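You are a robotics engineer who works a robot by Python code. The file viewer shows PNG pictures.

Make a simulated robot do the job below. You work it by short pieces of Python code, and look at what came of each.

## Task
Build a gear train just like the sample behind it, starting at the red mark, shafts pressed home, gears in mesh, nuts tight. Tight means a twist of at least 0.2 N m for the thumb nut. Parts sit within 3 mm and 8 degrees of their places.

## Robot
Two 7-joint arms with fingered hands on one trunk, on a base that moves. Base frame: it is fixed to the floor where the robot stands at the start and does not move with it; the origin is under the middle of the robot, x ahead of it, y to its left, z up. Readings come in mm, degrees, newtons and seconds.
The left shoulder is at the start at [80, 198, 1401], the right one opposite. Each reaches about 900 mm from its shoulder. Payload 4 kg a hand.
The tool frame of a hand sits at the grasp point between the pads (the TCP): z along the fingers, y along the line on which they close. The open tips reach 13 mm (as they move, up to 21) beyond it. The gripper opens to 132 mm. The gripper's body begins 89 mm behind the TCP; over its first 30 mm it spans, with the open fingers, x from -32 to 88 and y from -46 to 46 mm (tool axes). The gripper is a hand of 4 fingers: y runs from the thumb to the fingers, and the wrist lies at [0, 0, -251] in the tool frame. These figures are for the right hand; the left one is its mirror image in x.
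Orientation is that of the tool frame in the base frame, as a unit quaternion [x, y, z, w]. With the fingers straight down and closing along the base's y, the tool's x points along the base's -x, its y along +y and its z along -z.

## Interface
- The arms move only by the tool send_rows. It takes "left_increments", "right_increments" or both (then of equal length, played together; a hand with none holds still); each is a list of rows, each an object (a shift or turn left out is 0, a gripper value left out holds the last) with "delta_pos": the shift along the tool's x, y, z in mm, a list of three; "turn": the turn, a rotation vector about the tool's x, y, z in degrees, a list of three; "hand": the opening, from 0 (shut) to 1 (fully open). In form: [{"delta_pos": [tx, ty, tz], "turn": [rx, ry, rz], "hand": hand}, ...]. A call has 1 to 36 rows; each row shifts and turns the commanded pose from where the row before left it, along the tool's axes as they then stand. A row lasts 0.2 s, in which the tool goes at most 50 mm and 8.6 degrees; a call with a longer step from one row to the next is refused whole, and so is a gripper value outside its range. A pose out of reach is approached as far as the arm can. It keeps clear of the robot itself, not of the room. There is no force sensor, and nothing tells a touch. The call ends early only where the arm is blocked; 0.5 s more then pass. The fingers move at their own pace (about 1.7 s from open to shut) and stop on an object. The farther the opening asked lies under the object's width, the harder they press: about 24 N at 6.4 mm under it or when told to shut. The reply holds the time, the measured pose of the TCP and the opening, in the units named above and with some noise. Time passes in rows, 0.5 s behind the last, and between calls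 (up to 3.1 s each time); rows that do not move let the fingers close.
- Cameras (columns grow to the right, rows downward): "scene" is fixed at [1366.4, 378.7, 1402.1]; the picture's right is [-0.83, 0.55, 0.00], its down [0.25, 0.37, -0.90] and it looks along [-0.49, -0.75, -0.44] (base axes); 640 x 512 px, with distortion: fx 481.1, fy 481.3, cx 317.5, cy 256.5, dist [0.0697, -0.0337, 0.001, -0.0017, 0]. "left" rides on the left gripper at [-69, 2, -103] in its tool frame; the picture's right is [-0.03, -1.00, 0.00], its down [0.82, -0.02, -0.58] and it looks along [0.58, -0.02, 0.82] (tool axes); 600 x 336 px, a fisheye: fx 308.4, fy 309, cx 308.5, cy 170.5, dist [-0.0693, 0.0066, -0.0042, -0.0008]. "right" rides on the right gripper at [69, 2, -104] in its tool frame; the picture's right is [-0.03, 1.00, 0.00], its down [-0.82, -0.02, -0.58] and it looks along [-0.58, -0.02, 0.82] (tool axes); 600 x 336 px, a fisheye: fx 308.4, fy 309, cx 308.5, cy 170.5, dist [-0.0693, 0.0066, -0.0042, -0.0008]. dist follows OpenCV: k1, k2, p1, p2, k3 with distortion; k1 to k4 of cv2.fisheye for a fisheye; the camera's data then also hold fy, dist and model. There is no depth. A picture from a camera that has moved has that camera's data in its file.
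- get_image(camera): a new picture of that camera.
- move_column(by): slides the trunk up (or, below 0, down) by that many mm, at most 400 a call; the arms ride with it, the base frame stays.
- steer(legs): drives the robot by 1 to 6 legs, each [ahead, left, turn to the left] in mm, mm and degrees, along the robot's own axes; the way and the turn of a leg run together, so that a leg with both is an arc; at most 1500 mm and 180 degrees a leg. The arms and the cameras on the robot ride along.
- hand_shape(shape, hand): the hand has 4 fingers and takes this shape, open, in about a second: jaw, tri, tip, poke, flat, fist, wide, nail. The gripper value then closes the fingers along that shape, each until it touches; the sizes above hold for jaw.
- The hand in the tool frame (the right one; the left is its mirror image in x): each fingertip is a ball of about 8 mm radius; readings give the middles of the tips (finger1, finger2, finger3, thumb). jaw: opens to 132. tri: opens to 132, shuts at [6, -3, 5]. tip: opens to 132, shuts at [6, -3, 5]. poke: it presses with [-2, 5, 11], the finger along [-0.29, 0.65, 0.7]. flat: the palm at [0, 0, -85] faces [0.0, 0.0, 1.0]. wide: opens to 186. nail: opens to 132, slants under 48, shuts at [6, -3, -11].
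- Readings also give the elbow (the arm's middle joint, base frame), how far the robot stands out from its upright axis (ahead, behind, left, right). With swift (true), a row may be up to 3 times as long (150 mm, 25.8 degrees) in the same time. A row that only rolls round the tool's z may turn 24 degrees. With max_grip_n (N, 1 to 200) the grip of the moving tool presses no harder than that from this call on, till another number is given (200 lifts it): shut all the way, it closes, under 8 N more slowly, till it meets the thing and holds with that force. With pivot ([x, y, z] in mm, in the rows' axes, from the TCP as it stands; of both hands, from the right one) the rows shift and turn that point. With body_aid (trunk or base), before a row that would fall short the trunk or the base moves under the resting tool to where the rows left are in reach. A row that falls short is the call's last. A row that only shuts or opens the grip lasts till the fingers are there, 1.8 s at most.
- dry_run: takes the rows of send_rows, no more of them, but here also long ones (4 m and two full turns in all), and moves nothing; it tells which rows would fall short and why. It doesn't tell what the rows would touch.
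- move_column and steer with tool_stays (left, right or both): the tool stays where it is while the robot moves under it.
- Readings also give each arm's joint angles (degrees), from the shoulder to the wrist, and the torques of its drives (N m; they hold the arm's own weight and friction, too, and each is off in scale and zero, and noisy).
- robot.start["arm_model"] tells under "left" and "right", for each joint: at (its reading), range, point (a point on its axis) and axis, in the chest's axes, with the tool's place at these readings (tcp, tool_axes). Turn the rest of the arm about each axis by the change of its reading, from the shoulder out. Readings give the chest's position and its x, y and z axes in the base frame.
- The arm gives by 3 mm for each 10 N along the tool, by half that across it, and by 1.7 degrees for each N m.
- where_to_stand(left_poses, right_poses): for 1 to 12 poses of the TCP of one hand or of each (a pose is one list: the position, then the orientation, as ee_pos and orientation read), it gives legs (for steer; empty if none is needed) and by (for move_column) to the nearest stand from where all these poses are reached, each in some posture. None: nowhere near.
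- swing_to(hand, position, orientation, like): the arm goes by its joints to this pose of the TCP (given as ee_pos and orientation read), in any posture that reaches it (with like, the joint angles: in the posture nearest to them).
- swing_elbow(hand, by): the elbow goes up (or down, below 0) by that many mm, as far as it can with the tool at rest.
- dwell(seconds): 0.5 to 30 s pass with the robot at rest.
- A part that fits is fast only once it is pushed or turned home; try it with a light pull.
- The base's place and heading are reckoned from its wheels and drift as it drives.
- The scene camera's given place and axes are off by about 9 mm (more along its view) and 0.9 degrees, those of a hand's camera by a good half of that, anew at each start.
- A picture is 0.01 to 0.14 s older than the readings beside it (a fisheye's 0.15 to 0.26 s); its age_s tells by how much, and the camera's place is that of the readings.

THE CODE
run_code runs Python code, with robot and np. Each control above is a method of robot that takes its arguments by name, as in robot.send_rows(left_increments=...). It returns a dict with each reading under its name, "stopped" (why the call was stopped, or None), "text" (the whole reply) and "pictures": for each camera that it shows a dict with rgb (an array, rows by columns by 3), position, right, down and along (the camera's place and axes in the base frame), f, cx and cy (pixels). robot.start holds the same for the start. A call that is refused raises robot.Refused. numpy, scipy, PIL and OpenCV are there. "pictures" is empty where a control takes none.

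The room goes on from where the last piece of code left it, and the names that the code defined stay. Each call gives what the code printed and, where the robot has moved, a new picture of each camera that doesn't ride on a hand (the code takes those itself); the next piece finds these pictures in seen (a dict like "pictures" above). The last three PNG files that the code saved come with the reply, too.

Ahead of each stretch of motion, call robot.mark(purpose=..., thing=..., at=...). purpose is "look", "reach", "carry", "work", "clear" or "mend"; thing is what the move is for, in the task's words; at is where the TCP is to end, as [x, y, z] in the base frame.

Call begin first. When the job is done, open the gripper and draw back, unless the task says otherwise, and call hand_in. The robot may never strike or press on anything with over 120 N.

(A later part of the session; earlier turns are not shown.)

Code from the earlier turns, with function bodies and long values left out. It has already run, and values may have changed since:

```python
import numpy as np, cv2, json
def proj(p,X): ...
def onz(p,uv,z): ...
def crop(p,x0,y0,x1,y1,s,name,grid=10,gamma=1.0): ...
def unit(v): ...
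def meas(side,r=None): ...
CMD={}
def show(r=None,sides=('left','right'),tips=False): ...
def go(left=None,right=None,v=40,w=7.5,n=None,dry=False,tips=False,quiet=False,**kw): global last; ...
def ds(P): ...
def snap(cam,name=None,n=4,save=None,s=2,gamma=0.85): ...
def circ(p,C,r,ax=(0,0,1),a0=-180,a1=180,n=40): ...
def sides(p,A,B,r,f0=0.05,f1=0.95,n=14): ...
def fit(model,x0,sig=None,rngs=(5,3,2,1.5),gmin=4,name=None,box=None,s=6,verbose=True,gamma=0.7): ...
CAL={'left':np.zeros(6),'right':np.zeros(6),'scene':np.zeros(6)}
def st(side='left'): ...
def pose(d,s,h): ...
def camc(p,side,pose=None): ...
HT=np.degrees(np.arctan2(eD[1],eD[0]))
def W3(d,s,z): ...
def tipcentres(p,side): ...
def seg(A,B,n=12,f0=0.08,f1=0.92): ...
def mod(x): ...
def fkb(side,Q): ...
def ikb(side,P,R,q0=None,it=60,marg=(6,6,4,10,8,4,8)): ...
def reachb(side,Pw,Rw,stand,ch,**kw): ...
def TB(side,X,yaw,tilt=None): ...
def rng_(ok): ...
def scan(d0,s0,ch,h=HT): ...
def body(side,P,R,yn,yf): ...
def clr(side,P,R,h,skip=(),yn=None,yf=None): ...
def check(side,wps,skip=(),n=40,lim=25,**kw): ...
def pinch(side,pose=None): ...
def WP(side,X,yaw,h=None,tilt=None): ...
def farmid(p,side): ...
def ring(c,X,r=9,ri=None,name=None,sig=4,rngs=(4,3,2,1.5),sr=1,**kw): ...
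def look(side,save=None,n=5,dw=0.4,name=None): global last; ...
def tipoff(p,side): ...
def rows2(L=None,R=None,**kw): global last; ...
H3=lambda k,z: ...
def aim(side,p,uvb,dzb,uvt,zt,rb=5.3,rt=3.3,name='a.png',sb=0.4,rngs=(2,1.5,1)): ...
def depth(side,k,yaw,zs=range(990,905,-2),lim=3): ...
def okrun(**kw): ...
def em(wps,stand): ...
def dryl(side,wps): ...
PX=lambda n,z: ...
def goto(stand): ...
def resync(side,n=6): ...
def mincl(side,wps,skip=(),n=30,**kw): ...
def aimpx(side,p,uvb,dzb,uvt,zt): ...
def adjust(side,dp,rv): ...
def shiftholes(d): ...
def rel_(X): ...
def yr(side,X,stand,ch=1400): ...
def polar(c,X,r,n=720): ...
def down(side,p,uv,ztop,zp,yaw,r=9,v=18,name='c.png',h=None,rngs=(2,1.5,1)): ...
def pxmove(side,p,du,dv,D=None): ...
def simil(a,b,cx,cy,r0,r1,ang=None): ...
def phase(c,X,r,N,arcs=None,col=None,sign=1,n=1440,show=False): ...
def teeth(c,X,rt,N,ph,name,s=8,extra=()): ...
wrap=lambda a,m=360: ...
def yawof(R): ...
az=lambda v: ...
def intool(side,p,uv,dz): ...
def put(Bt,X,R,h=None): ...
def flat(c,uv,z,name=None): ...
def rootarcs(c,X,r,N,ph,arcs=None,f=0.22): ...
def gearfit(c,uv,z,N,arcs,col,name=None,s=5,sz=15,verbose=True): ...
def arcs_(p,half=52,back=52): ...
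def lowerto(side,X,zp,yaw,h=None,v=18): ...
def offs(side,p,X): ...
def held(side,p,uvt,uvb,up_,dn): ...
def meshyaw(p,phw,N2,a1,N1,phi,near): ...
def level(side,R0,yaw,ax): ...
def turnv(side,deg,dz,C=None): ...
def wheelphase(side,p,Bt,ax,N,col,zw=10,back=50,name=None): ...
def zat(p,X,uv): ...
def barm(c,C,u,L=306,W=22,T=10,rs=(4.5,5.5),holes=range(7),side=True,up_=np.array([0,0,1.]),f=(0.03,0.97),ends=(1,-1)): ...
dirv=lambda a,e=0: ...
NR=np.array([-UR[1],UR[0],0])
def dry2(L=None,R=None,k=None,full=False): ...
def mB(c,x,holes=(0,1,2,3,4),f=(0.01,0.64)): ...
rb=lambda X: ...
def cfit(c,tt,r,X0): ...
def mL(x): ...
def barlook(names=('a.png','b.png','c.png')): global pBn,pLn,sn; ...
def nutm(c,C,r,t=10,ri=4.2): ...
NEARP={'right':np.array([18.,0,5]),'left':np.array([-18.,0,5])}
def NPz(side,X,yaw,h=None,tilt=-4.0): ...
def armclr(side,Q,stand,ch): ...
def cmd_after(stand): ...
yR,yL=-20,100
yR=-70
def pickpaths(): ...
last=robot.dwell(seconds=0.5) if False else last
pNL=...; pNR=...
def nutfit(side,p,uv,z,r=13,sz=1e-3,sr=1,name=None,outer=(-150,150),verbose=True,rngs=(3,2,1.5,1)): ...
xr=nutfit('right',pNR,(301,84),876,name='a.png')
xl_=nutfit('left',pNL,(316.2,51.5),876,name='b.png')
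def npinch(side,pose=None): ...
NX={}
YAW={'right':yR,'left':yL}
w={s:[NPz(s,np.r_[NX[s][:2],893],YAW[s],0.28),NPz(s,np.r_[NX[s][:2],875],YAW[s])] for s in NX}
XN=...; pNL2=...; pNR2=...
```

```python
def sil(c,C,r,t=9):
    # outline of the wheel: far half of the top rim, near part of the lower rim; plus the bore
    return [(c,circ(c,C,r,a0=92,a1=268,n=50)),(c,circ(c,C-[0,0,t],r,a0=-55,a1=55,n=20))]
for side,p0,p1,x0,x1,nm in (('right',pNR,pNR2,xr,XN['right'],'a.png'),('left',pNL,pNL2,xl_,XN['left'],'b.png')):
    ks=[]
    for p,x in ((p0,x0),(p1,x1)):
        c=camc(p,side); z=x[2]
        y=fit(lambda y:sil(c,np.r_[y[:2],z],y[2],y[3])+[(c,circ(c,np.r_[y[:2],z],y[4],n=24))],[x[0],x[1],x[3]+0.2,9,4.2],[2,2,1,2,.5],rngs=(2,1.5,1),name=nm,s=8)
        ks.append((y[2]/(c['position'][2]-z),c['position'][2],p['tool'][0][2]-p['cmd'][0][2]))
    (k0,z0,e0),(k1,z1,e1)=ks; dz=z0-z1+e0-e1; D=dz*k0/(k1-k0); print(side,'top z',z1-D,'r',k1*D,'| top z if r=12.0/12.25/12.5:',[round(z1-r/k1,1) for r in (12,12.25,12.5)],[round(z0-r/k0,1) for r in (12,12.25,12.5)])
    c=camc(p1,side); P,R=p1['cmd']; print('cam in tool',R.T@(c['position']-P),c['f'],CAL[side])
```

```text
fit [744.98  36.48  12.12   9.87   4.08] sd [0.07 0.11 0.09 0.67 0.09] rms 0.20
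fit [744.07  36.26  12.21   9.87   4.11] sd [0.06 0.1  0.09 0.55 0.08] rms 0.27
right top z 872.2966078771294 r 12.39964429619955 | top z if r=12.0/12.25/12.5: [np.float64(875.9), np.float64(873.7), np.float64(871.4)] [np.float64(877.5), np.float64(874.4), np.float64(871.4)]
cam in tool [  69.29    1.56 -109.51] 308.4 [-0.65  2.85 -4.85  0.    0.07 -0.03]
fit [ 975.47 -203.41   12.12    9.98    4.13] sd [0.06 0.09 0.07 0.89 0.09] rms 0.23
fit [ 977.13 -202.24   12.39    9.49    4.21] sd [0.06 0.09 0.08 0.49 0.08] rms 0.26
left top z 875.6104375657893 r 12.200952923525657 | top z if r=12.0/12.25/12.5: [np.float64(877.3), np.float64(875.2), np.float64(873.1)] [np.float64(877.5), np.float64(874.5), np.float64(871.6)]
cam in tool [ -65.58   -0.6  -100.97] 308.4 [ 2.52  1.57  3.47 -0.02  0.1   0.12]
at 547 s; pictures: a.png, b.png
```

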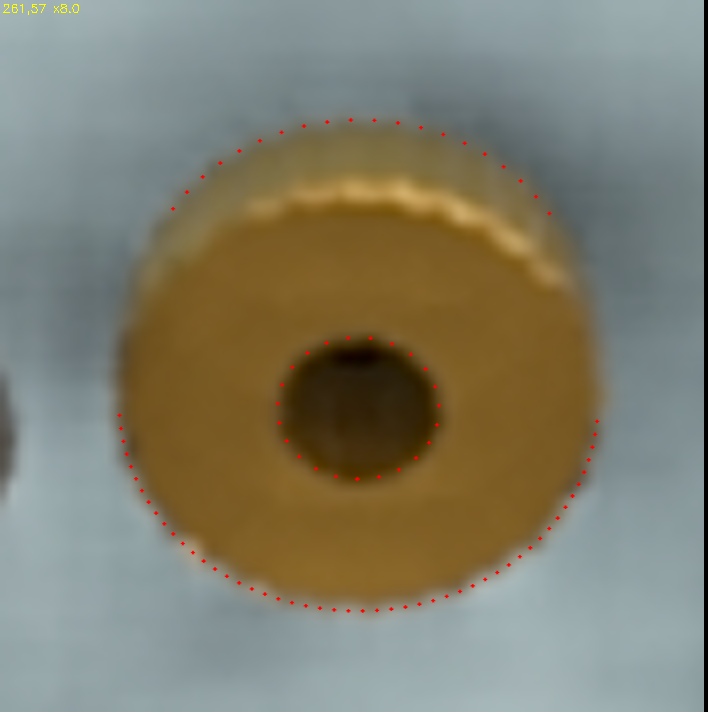

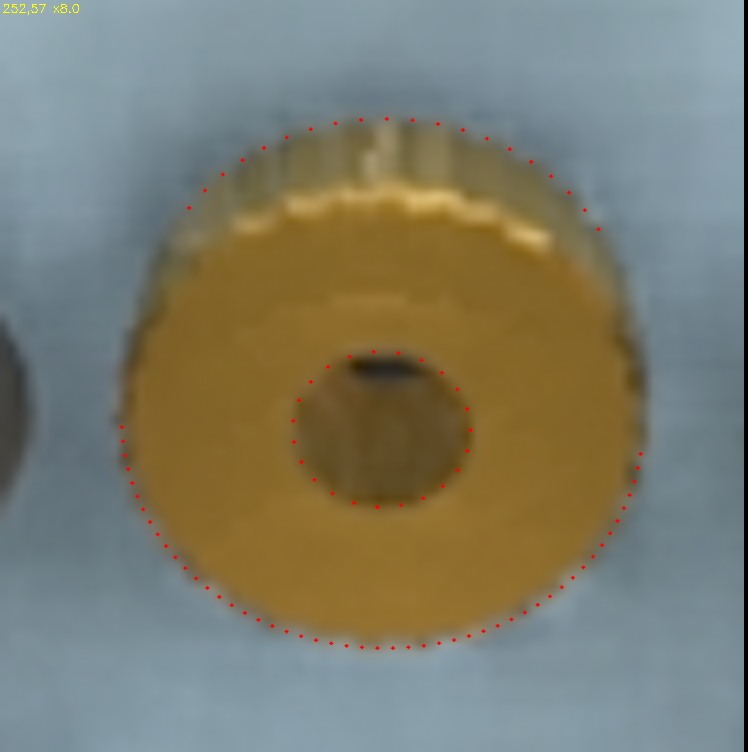

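```python
ZN={'right':873.3,'left':874.9}; L_={}
for side,p in (('right',pNR2),('left',pNL2)):
    c=camc(p,side); X=onz(c,proj(c,XN[side][:3]),ZN[side]); d=X-[0,0,3.6]-npinch(side); print(side,d)
    L_[side]=[(d*[0.7,0.7,0.5],None),(d*[0.3,0.3,0.4],None),(d*[0,0,0.1],None),(None,None)]
rows2(L=L_['left'],R=L_['right'])
pNR3=look('right',dw=0); pNL3=look('left',dw=0); st('right'); st('left')
for side,p,nm in (('right',pNR3,'a.png'),('left',pNL3,'b.png')):
    c=camc(p,side); X0=npinch(side)+[0,0,3.6]
    y=fit(lambda y:sil(c,y[:3],12.27,9.7)+[(c,circ(c,y[:3],4.13,n=24))],X0,[2,2,3],rngs=(4,3,2,1.5,1),name=nm,s=8); print(side,'nut top - pinch',y-npinch(side),'tool',CMD[side][1].T@(y-npinch(side)))
```

```text
right [-0.89  0.29 -5.3 ]
left [ 1.53 -0.3  -3.7 ]
t 548.5 stopped None
left [ 980.5 -185.9  877.3] err [ 1.62 -0.5  -0.24] [-0.2  -0.19  0.22] w 36.4 q [-42.4, -4.7, 17.9, 91.2, 137.8, 126.2, 8.6] tq [0.83, 7.86, 10.25, 5.7, 0.05, -0.09, -0.07]
  tips tri [[-17.4, 26.5, 5.2], [17.8, 26.2, 4.6], [18.7, -26.7, 4.4], [-18.3, -25.4, 4.9]]
right [745.6  16.6 877. ] err [ 0.3  -1.54  1.06] [-0.29 -0.12 -0.12] w 35.7 q [1.3, 38.2, 17.9, 24.3, 153.8, 98.3, -51.8] tq [-0.75, 25.4, 16.88, 6.74, 0.02, -0.16, 0.25]
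  tips tip [[17.8, 26.4, 5.0], [-17.7, 26.1, 4.7], [-18.2, -26.7, 5.5], [17.8, -27.4, 5.6]]
t 548.5 cam-tool [746.75  15.06 877.02] rd-cmd [ 0.3  -1.54  1.06] tq [-0.75, 25.4, 16.88, 6.74] w 35.7 tipz [5.0, 4.7, 5.5, 5.6] ch 1412.1
t 548.5 cam-tool [ 980.14 -186.41  878.57] rd-cmd [ 1.62 -0.5  -0.24] tq [0.83, 7.86, 10.25, 5.7] w 36.4 tipz [5.2, 4.6, 4.4, 4.9] ch 1412.1
fit [744.37  35.65 873.65] sd [0.06 0.22 0.38] rms 0.28
right nut top - pinch [ 0.28 -0.05  3.95] tool [-0.35  0.27 -3.94]
fit [ 977.62 -201.89  873.66] sd [0.06 0.18 0.31] rms 0.23
left nut top - pinch [0.6  1.02 2.36] tool [ 1.24  0.49 -2.28]
at 549 s; pictures: scene, a.png, b.png
```

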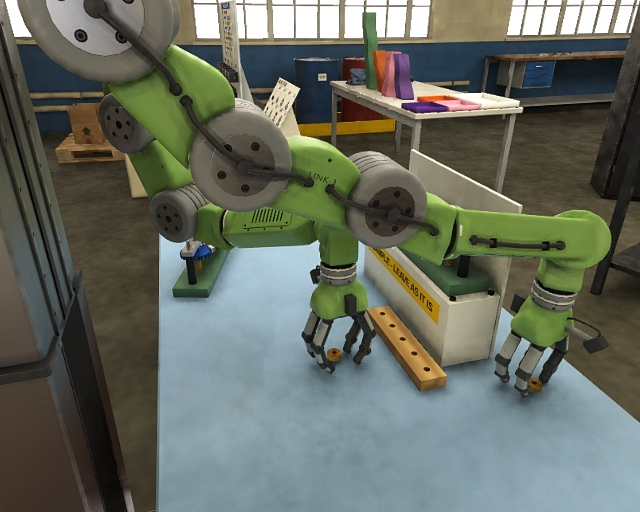

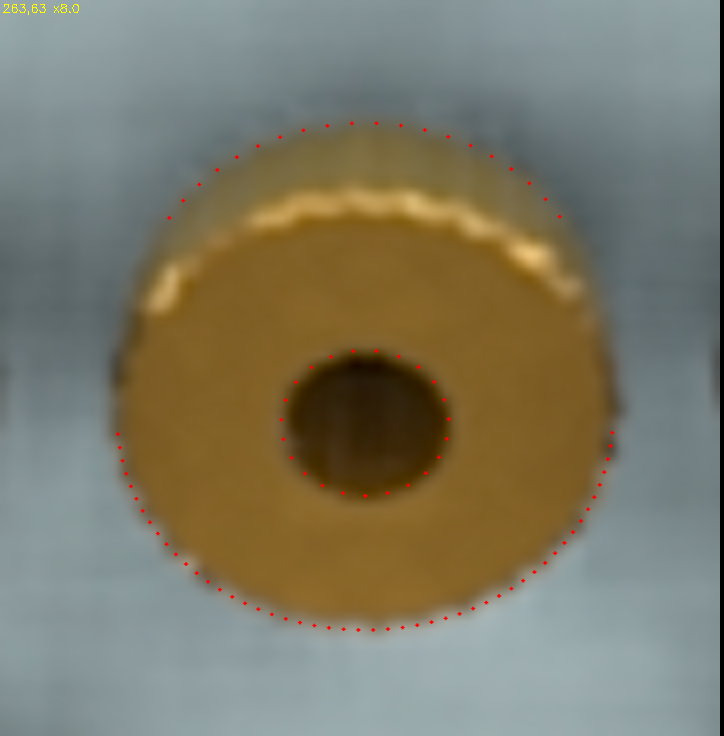

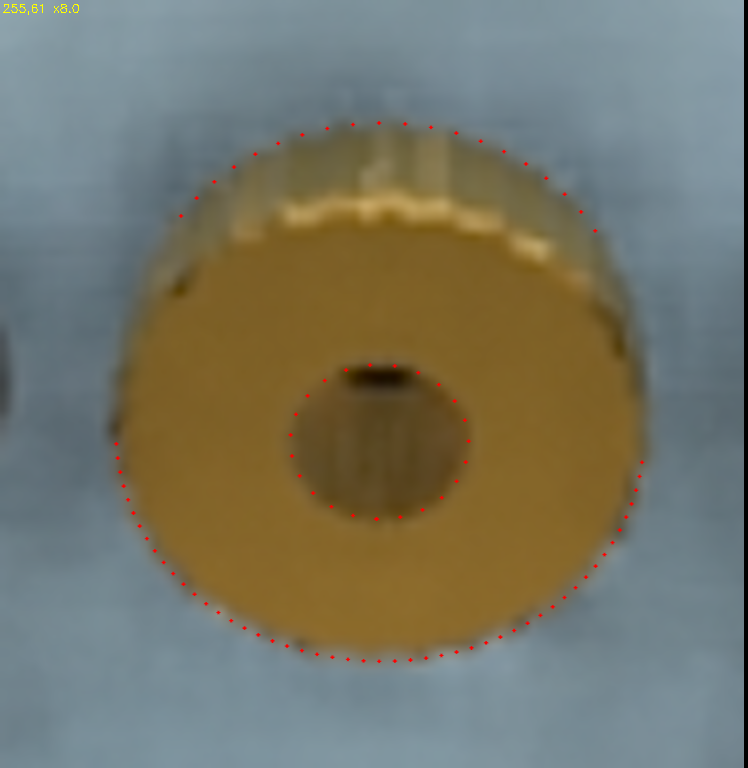

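```python
rows2(L=[([0.5,0.7,-0.7],0.25),(None,0.0)],R=[([0.2,0,0],0.25),(None,0.0)],max_grip_n=12)
gR=look('right'); gL=look('left',dw=0); st('right'); st('left')
def inhand(side,p,X0=None,name=None,free=False):
    c=camc(p,side); P,R=p['cmd']; X0=npinch(side,p['cmd'])+[0,0,3.6] if X0 is None else X0
    def m(y):
        ax=unit(R@np.array([y[3],y[4],0])+[0,0,1]); C=y[:3]
        return [(c,circ(c,C,12.27,ax,a0=125,a1=235,n=30)),(c,circ(c,C-ax*9.7,12.27,ax,a0=-45,a1=45,n=20)),(c,circ(c,C,12.0,ax,a0=-50,a1=50,n=20)),(c,circ(c,C,4.13,ax,n=24))]
    y=fit(m,[*X0,0,0],[2,2,3]+[0.1 if free else 1e-4]*2,rngs=(4,3,2,1.5,1),name=name,s=8,verbose=False,gamma=0.6); t=R.T@(y[:3]-npinch(side,p['cmd'])); print(side,'nut top in pinch',t,'tilt',np.degrees(y[3:]),'rms %.2f'%fit.rms); return y
inhand('right',gR); inhand('left',gL)
crop(gR,220,50,400,215,4,'a.png',gamma=0.7); crop(gL,220,50,400,215,4,'b.png',gamma=0.7)
```

```text
t 549.8 stopped None
left [ 981.3 -184.1  876.9] err [1.92 0.6  0.06] [-0.2  -0.2   0.38] w 20.0 q [-42.7, -4.8, 17.8, 91.2, 137.9, 126.0, 8.9] tq [0.34, 8.61, 10.25, 5.99, 0.04, -0.15, -0.01]
  tips tri [[-17.7, 18.5, 5.1], [17.7, 13.5, 4.8], [18.0, -12.3, 5.3], [-17.6, -20.8, 5.1]]
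right [746.1  16.5 876.7] err [ 0.6  -1.64  0.76] [-0.29 -0.12 -0.12] w 18.5 q [1.3, 38.1, 18.0, 24.3, 153.8, 98.4, -51.8] tq [-0.77, 25.53, 16.92, 6.57, 0.06, -0.17, 0.25]
  tips tip [[18.3, 20.1, 6.3], [-17.6, 10.3, 4.8], [-17.0, -10.3, 5.7], [18.4, -19.8, 4.9]]
t 550.3 cam-tool [747.1   14.93 876.55] rd-cmd [ 0.6  -1.74  0.56] tq [-0.71, 25.79, 17.12, 6.89] w 15.5 tipz [4.7, 3.7, 4.2, 5.3] ch 1412.0
t 550.3 cam-tool [ 981.12 -185.45  876.84] rd-cmd [1.82 0.6  0.06] tq [0.32, 8.24, 10.57, 6.25] w 16.6 tipz [5.1, 5.9, 6.1, 4.8] ch 1412.0
right nut top in pinch [-1.1  -0.78 -3.3 ] tilt [-0. -0.] rms 0.29
left nut top in pinch [ 1.5  -0.87 -2.99] tilt [0. 0.] rms 0.25
at 550 s; pictures: scene, a.png, b.png
```

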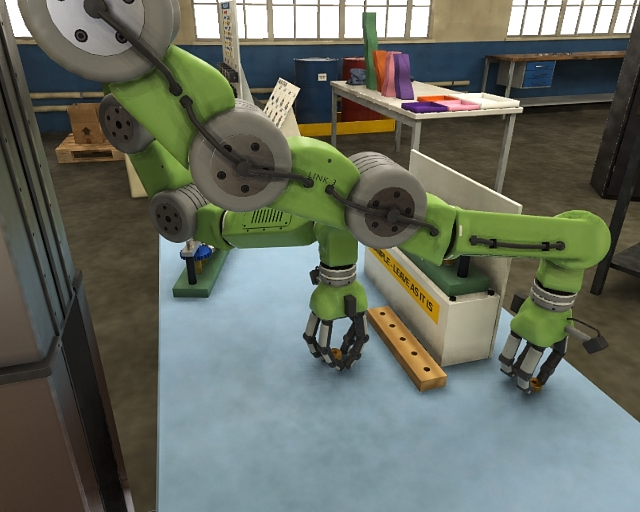

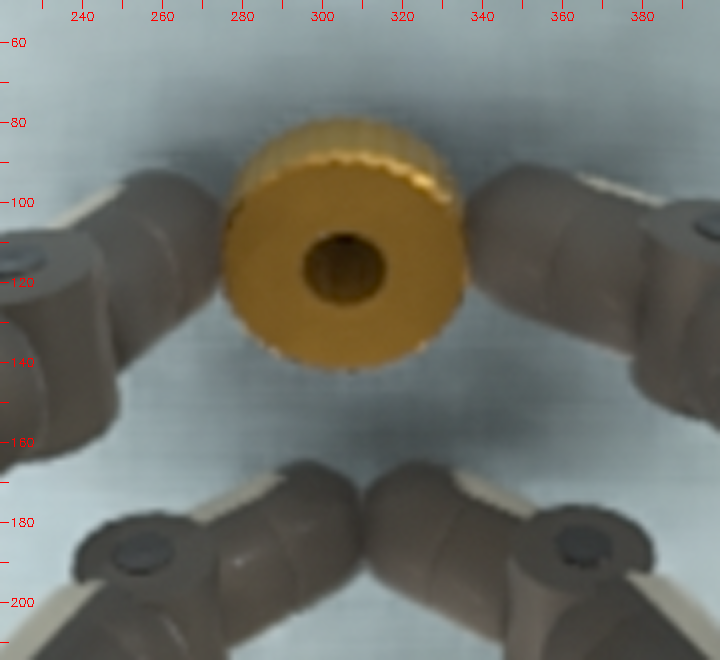

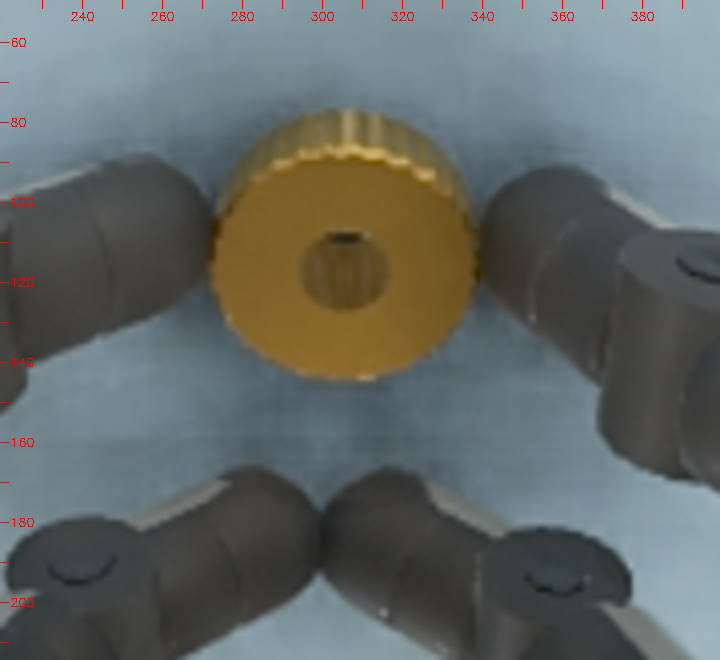

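```python
robot.mark(purpose='carry',thing='thumb nuts',at=H3('B',1020).round(0).tolist())
rs=[(None,None),([0,0,3],None),([0,0,7],None),([0,0,8],None),([0,0,7],None)]
rows2(L=rs,R=rs)
hR=look('right'); hL=look('left',dw=0); st('right'); st('left')
inhand('right',hR); inhand('left',hL); inhand('right',hR,free=True); inhand('left',hL,free=True); inhand('right',gR,free=True); inhand('left',gL,free=True)
crop(hR,220,50,400,215,4,'a.png',gamma=0.7); crop(hL,220,50,400,215,4,'b.png',gamma=0.7)
```

```text
t 551.9 stopped None
left [ 979.7 -186.3  903.8] err [ 0.32 -1.6   1.96] [-0.11 -0.12  0.38] w 15.1 q [-42.5, -5.9, 21.5, 92.8, 133.5, 132.9, 4.5] tq [0.35, 8.89, 10.87, 5.96, -0.03, 0.01, -0.1]
  tips tri [[-17.5, 15.9, 4.0], [19.0, 6.3, 4.8], [18.6, -5.0, 5.4], [-17.9, -18.7, 4.5]]
right [746.1  15.6 902.6] err [ 0.6  -2.54  1.66] [-0.3   0.04 -0.2 ] w 15.6 q [1.5, 34.1, 24.7, 26.5, 150.8, 104.8, -54.5] tq [-1.01, 24.53, 18.35, 7.06, -0.05, -0.04, 0.23]
  tips tip [[18.4, 16.6, 5.1], [-17.4, 5.6, 3.7], [-18.6, -4.6, 4.2], [18.5, -19.1, 5.3]]
t 552.4 cam-tool [746.38  15.81 901.91] rd-cmd [ 0.7  -2.64  1.66] tq [-0.76, 24.96, 17.63, 7.12] w 15.6 tipz [5.1, 3.7, 4.2, 5.3] ch 1412.1
t 552.4 cam-tool [ 980.79 -185.92  901.32] rd-cmd [ 0.42 -1.4   1.86] tq [0.1, 8.58, 11.03, 6.26] w 15.1 tipz [4.0, 4.8, 5.4, 4.5] ch 1412.1
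right nut top in pinch [-1.44 -1.09 -4.19] tilt [-0. -0.] rms 0.29
left nut top in pinch [ 1.59 -1.43 -3.23] tilt [0. 0.] rms 0.37
right nut top in pinch [-1.35 -1.15 -4.56] tilt [-1.05 -1.34] rms 0.26
left nut top in pinch [ 1.6  -1.5  -3.81] tilt [ 3.27 -0.5 ] rms 0.26
right nut top in pinch [-0.82 -0.76 -4.14] tilt [-2.1 -0.5] rms 0.22
left nut top in pinch [ 1.41 -0.85 -3.37] tilt [1.46 0.28] rms 0.22
at 552 s; pictures: scene, a.png, b.png
```

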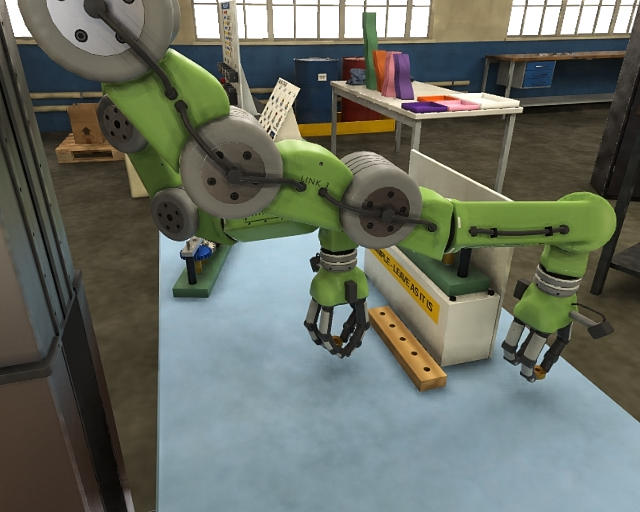

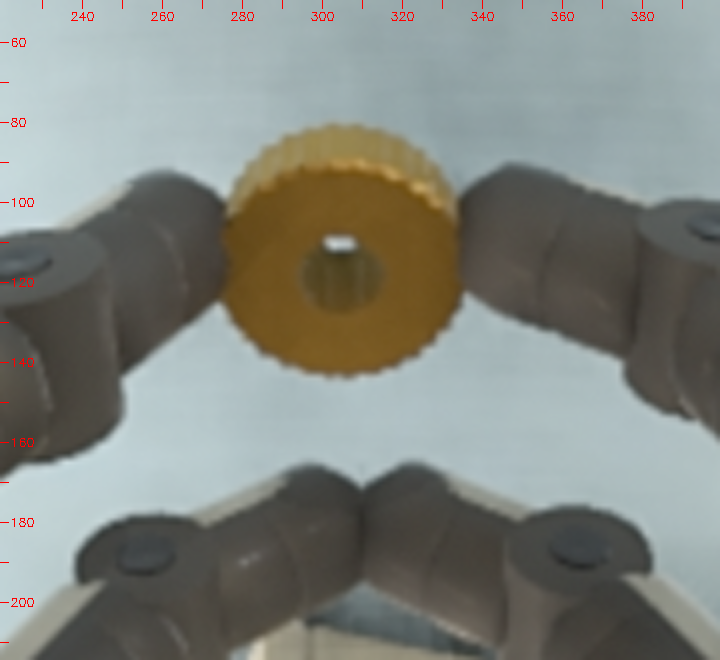

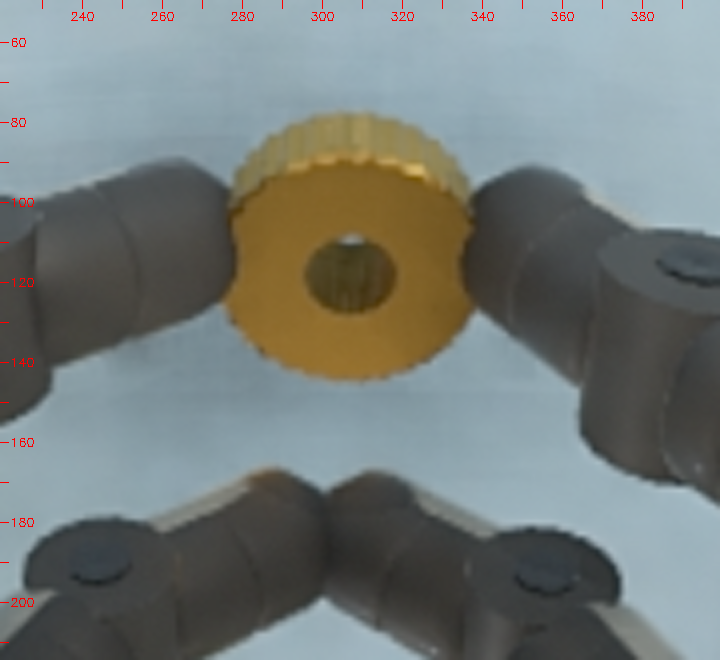

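```python
x,y,h=last['robot x, y, heading']; d0,s0=ds([x,y]); SK=pose(-295,s0-5,HT); print(d0,s0)
ca=cmd_after(SK); print({s:ds(ca[s][0]) for s in ca})
Y0={'right':60,'left':335}
def carrypaths():
    wL=[NPz('left',W3(110,735,965),125),NPz('left',W3(190,600,1020),180),NPz('left',W3(200,380,1028),260),NPz('left',H3('A',1020),Y0['left'])]
    wR=[NPz('right',W3(320,915,950),-62),NPz('right',W3(270,830,1000),-35),NPz('right',W3(170,660,1025),10),NPz('right',H3('B',1020),Y0['right'])]
    return wL,wR
wL,wR=carrypaths()
sL=[NPz('left',H3('A',990),Y0['left']-a) for a in (0,75,150,225,300)]; sR=[NPz('right',H3('B',990),Y0['right']-a) for a in (0,75,150,225,300)]
r=dry2(em(wL+sL,SK),em(wR+sR,SK),k=4)
sv=dict(CMD); CMD.update(ca); check('left',wL,lim=60); check('right',wR,lim=60); CMD.update(sv)
```

```text
-52.8408932639943 722.8270434489267
{'left': array([ 61.54, 781.04]), 'right': array([342.48, 911.06])}
k 4 ['every row is in reach']
left clear {1: (48.7, 37), 'A': (32.2, 39), 'table': (27.6, 0)}
right clear {5: (58.1, 39), 'B': (32.2, 39), 'rack': (41.5, 0), 'table': (26.7, 0)}
at 552 s; pictures: scene
```

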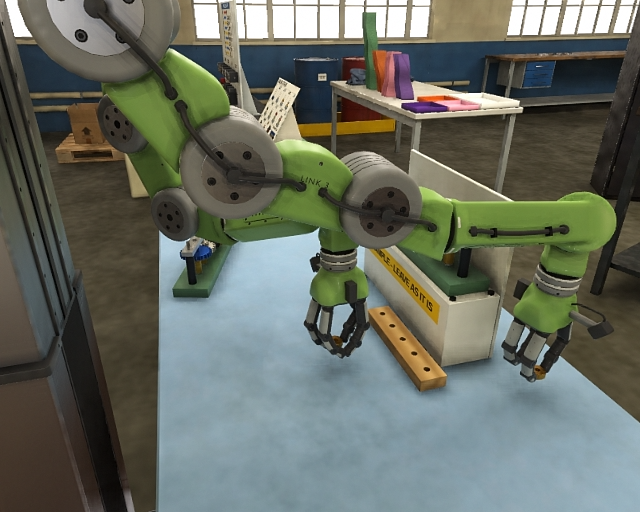

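```python
e0={s:meas(s)[0]-CMD[s][0] for s in CMD}
goto(SK); show()
e1={s:meas(s)[0]-CMD[s][0] for s in CMD}; dd=(e1['left']-e0['left']+e1['right']-e0['right'])/2; dd[2]=0; print('rebase',dd)
for s in CMD: adjust(s,dd,[0,0,0])
kR=look('right',dw=0); kL=look('left',dw=0); inhand('right',kR); inhand('left',kL)
crop(kR,0,0,600,336,1.5,'a.png',gamma=0.7); crop(kL,0,0,600,336,1.5,'b.png',gamma=0.7)
```

```text
stopped None pose 1533.8 -419.4 163.8 ds [-294.06  714.14] t 554.9
t 554.9 stopped None
left [1214.1 -255.8  904.1] err [5.04 3.43 2.26] [-0.11 -0.12  0.4 ] w 15.1 q [-42.6, -5.8, 21.5, 92.6, 133.5, 133.0, 4.5] tq [0.52, 8.82, 11.01, 6.03, 0.0, -0.12, -0.05]
right [979.8 -55.1 903.5] err [4.26 0.89 2.56] [-0.14  0.04 -0.19] w 15.6 q [1.4, 34.3, 24.5, 26.3, 150.9, 104.7, -54.4] tq [-0.69, 24.78, 17.76, 7.01, 0.07, -0.2, 0.28]
rebase [4.09 4.18 0.  ]
right nut top in pinch [-1.5  -1.04 -4.08] tilt [-0. -0.] rms 0.30
left nut top in pinch [ 1.55 -1.41 -3.29] tilt [0. 0.] rms 0.37
at 555 s; pictures: scene, a.png, b.png
```

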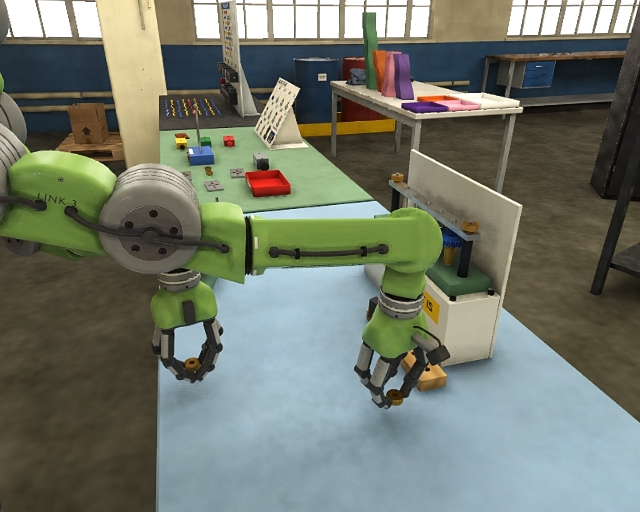

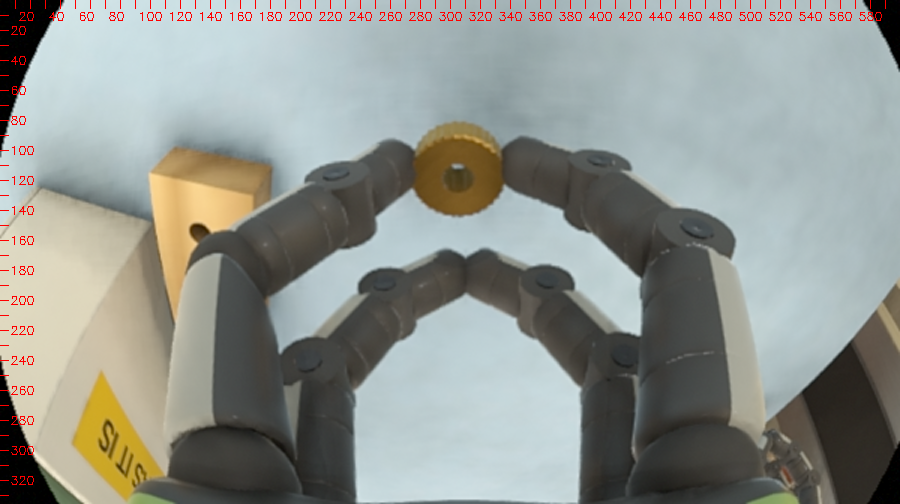

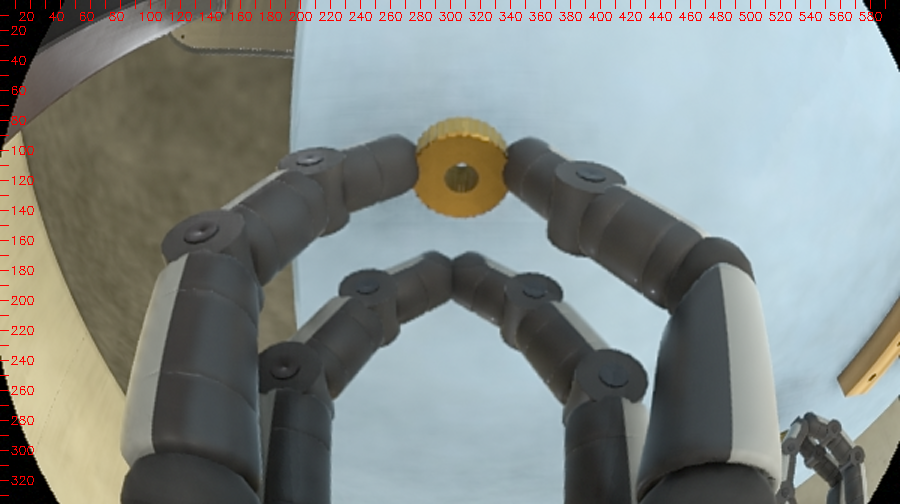

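```python
wL,wR=carrypaths()
check('left',wL,lim=40); check('right',wR,lim=40)
if okrun(left=wL,right=wR,v=35,w=8.2):
    go(left=wL,right=wR,v=35,w=8.2)
    aR=look('right','r.png'); aL=look('left','l.png',dw=0); st('right'); st('left'); inhand('right',aR); inhand('left',aL)
else: print(okrun.why)
```

```text
left clear {'A': (32.2, 39), 'table': (27.6, 0)}
right clear {'B': (32.2, 39), 'table': (26.7, 0)}
t 562.2 stopped None
left [ 976.  -810.4 1028.7] err [ 3.95 -2.21  2.46] [-0.51 -0.09  0.41] w 14.8 q [41.7, 15.0, 36.8, 65.3, 99.7, 165.3, 125.9] tq [-0.26, 13.87, 14.21, 6.08, -0.09, -0.09, -0.01]
right [1124.1 -554.3 1030.2] err [-2.91 -2.71  3.96] [-0.27  0.06 -0.1 ] w 14.8 q [-58.1, 19.6, 62.5, 17.4, 133.2, 129.8, -138.5] tq [-0.65, 23.21, 17.99, 7.15, 0.02, -0.11, 0.26]
t 562.7 cam-tool [1124.91 -557.1  1028.64] rd-cmd [-3.01 -3.11  3.86] tq [-0.61, 22.0, 18.71, 7.39] w 14.8 tipz [5.1, 4.6, 5.4, 4.9] ch 1412.4
t 562.7 cam-tool [ 975.02 -811.92 1026.47] rd-cmd [ 3.45 -2.41  2.16] tq [-0.05, 13.66, 13.9, 6.15] w 14.8 tipz [4.0, 4.8, 5.4, 4.0] ch 1412.4
right nut top in pinch [-1.72 -1.25 -4.2 ] tilt [0. 0.] rms 0.32
left nut top in pinch [ 1.69 -0.85 -2.86] tilt [0. 0.] rms 0.35
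at 563 s; pictures: scene, r.png, l.png
```

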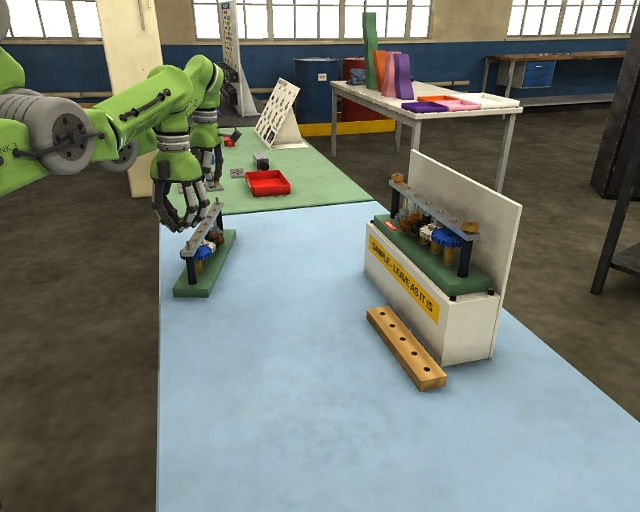

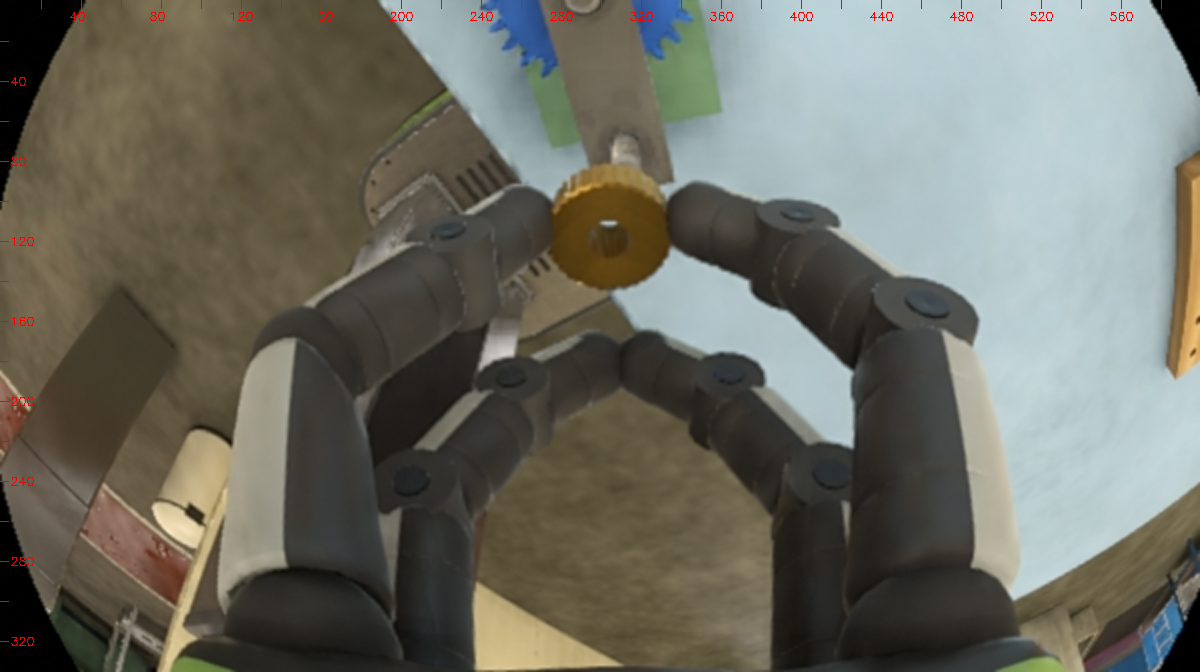

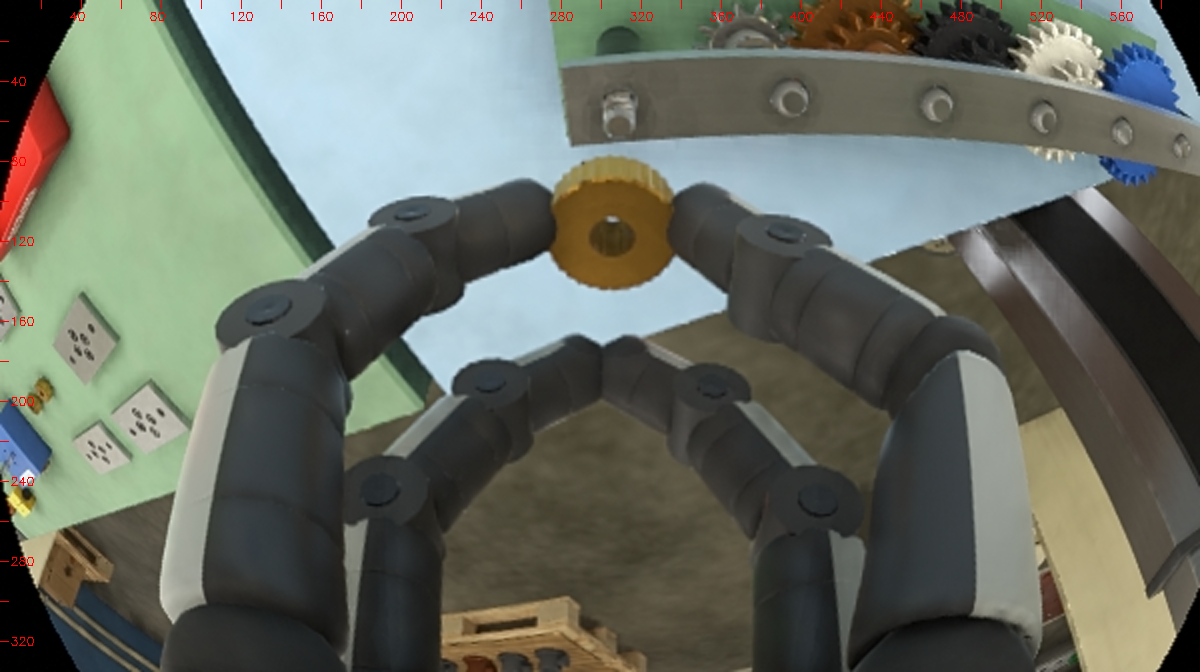

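```python
crop(aR,255,0,365,150,6.5,'a.png',gamma=0.8); crop(aL,265,15,420,150,6.5,'b.png',gamma=0.8)
s4=snap('scene',n=10); crop(s4,160,190,235,265,12,'c.png',gamma=0.8)
```

```text
at 563 s; pictures: a.png, b.png, c.png
```

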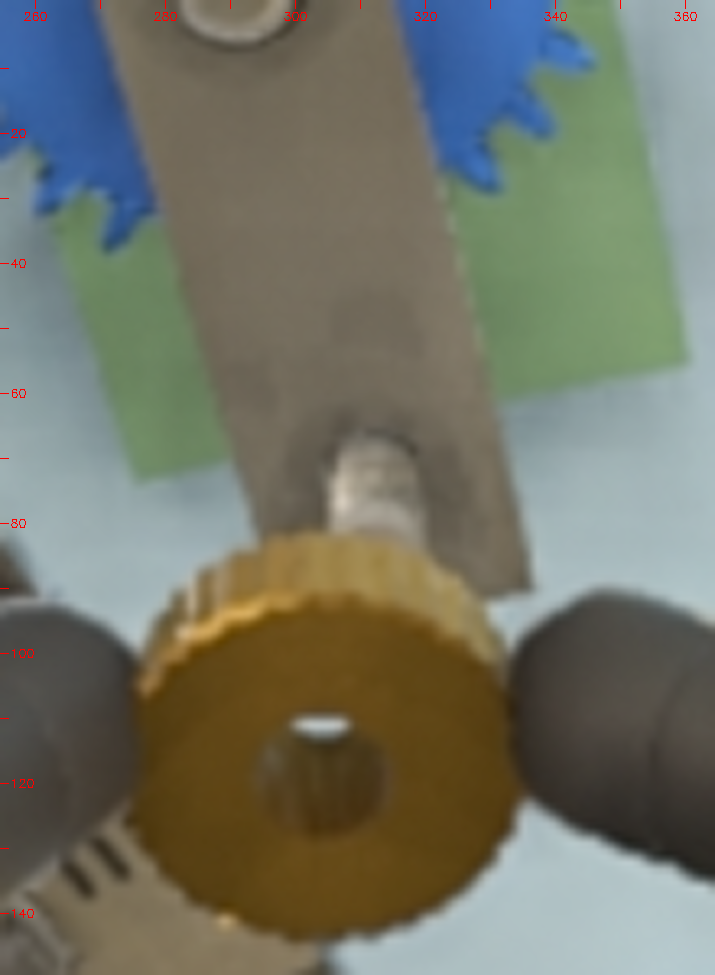

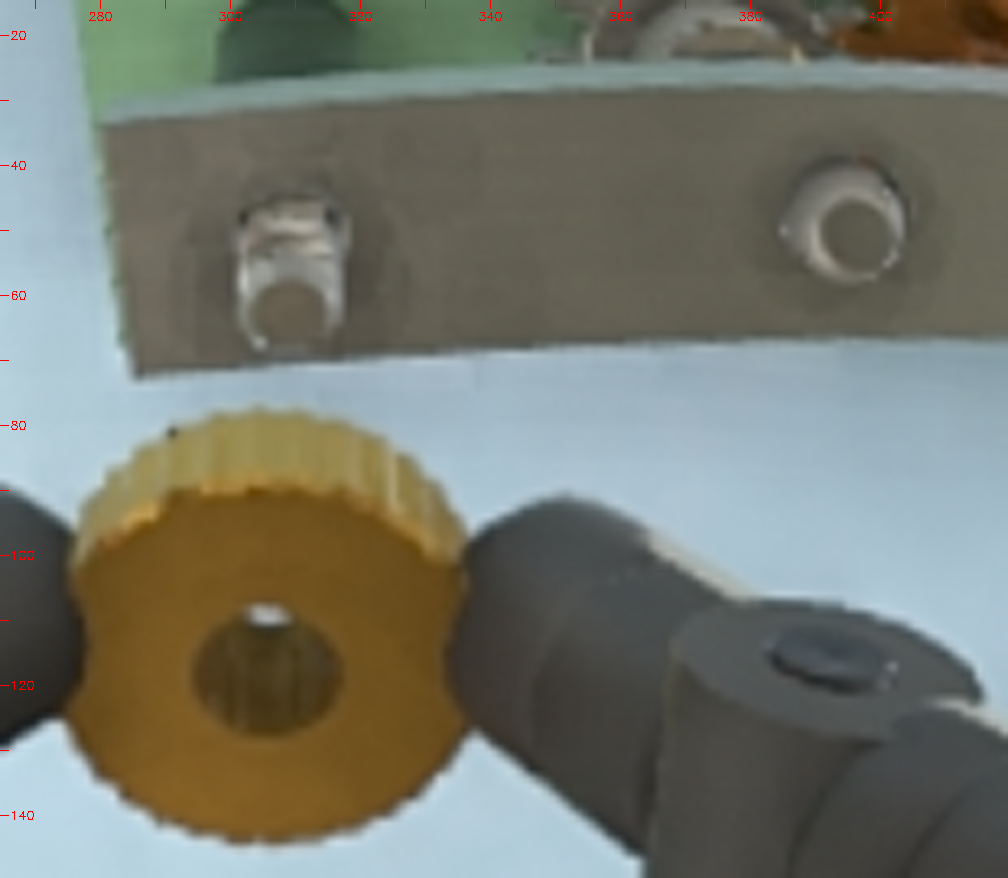

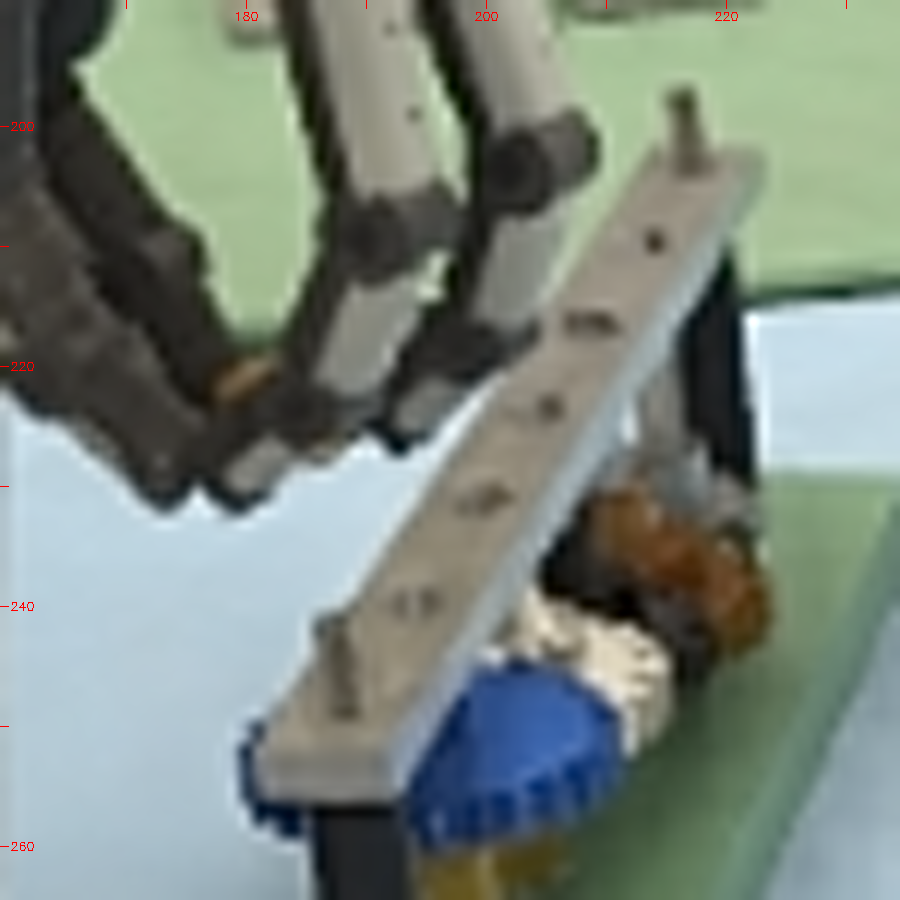

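```python
Z=np.array([0,0,1.])
def vis(c,cv,mask):
    uv=proj(c,cv); return cv[mask(uv)]
def studR(c,x):
    S=x[:3]; u=dirv(x[3]); n=np.array([-u[1],u[0],0])
    o=[(c,seg(S-u*47+n*11.96,S+u*12+n*11.96,24)),(c,seg(S-u*47-n*11.96,S+u*(-2)-n*11.96,24)),(c,seg(S+u*15+n*7.5,S+u*15+n*11.5,4))]
    o+=[(c,s_) for s_ in sides(c,S,S+Z*14,4.0,0.05,0.95)]+[(c,circ(c,S-u*47.5+Z*0.5,5.0,a0=110,a1=250,n=12))]
    return o
cR=camc(aR,'right'); X0=onz(cR,(311.8,73),960); print(X0,proj(cR,[X0+NR*12,X0-NR*12]))
xsR=fit(lambda x:studR(cR,x),[*X0,56.25],[4,4,6,2],name='a.png',s=7)
def studL(c,x):
    S=x[:3]; u=dirv(x[3],x[6]); n=unit(np.array([-u[1],u[0],0]))
    o=[(c,seg(S-u*13+sg*n*11.96,S+u*190+sg*n*11.96,50)) for sg in (1,-1)]+[(c,seg(S-u*15-n*11,S-u*15+n*11,8))]
    o+=[(c,circ(c,S+u*t+Z*x[4],3.3,n=16)) for t in (47.5,95,140,185)]+[(c,circ(c,S+Z*x[5],2.85,n=18))]
    return o
cL=camc(aL,'left'); X0=onz(cL,(309.5,51),961); 
xsL=fit(lambda x:studL(cL,x),[*X0,56.25,2.7,18,0],[4,4,6,2,1,2,0.5],name='b.png',s=4)
def nutax(side,p,name=None):
    c=camc(p,side); P,R=p['cmd']; y0=inhand(side,p)
    def m(y):
        ax=unit(R@np.array([y[3],y[4],0])+[0,0,1]); C=y[:3]
        return [(c,circ(c,C,12.27,ax,a0=125,a1=235,n=30)),(c,circ(c,C-ax*9.7,12.27,ax,a0=-45,a1=45,n=20)),(c,circ(c,C,12.0,ax,a0=-50,a1=50,n=20)),(c,circ(c,C,4.13,ax,a0=-20,a1=20,n=8)),(c,circ(c,C,4.13,ax,a0=70,a1=290,n=20)),(c,circ(c,C-ax*14,4.13,ax,a0=158,a1=202,n=12))]
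    y=fit(m,y0,[2,2,3,.1,.1],rngs=(2,1.5,1),name=name,s=8,verbose=False,gamma=0.6); ax=unit(R@np.array([y[3],y[4],0])+[0,0,1]); B=y[:3]-ax*14
    print(side,'tilt',np.degrees(y[3:]),'top',R.T@(y[:3]-npinch(side,p['cmd'])),'bottom',R.T@(B-npinch(side,p['cmd'])),'rms %.2f'%fit.rms); return B,ax
BR,axR=nutax('right',aR,'c.png'); BL,axL=nutax('left',aL)
print('right: stud base - nut bottom',xsR[:3]-BR,' left',xsL[:3]-BL)
for s_,p_ in (('right',pNR3),('left',pNL3)): nutax(s_,p_)
```

```text
[1117.42 -557.56  960.  ] [[331.75  68.8 ]
 [292.06  77.48]]
fit [1116.82 -557.78  960.88   56.38] sd [0.18 0.17 0.73 0.2 ] rms 0.22
fit [ 956.17 -791.56  959.84   55.51    4.64   19.82   -0.04] sd [0.17 0.14 0.56 0.08 0.38 0.55 0.2 ] rms 0.30
right nut top in pinch [-1.72 -1.25 -4.2 ] tilt [0. 0.] rms 0.32
right tilt [1.7  1.52] top [-1.85 -1.19 -3.75] bottom [-1.28 -1.56 10.24] rms 0.29
left nut top in pinch [ 1.69 -0.85 -2.86] tilt [0. 0.] rms 0.35
left tilt [3.38 0.1 ] top [ 1.62 -0.87 -3.6 ] bottom [-0.17 -0.9  10.28] rms 0.31
right: stud base - nut bottom [ -0.03   5.77 -49.  ]  left [ -3.6    4.74 -49.89]
right nut top in pinch [-0.86  0.31 -3.02] tilt [-0.  0.] rms 0.30
right tilt [-2.68 -0.03] top [-0.49  0.32 -4.03] bottom [1.14 0.33 9.88] rms 0.25
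left nut top in pinch [ 1.38  0.5  -2.04] tilt [0. 0.] rms 0.28
left tilt [ 2.38 -0.21] top [ 1.25  0.47 -2.52] bottom [-0.3   0.52 11.39] rms 0.27
at 563 s; pictures: a.png, b.png, c.png
```

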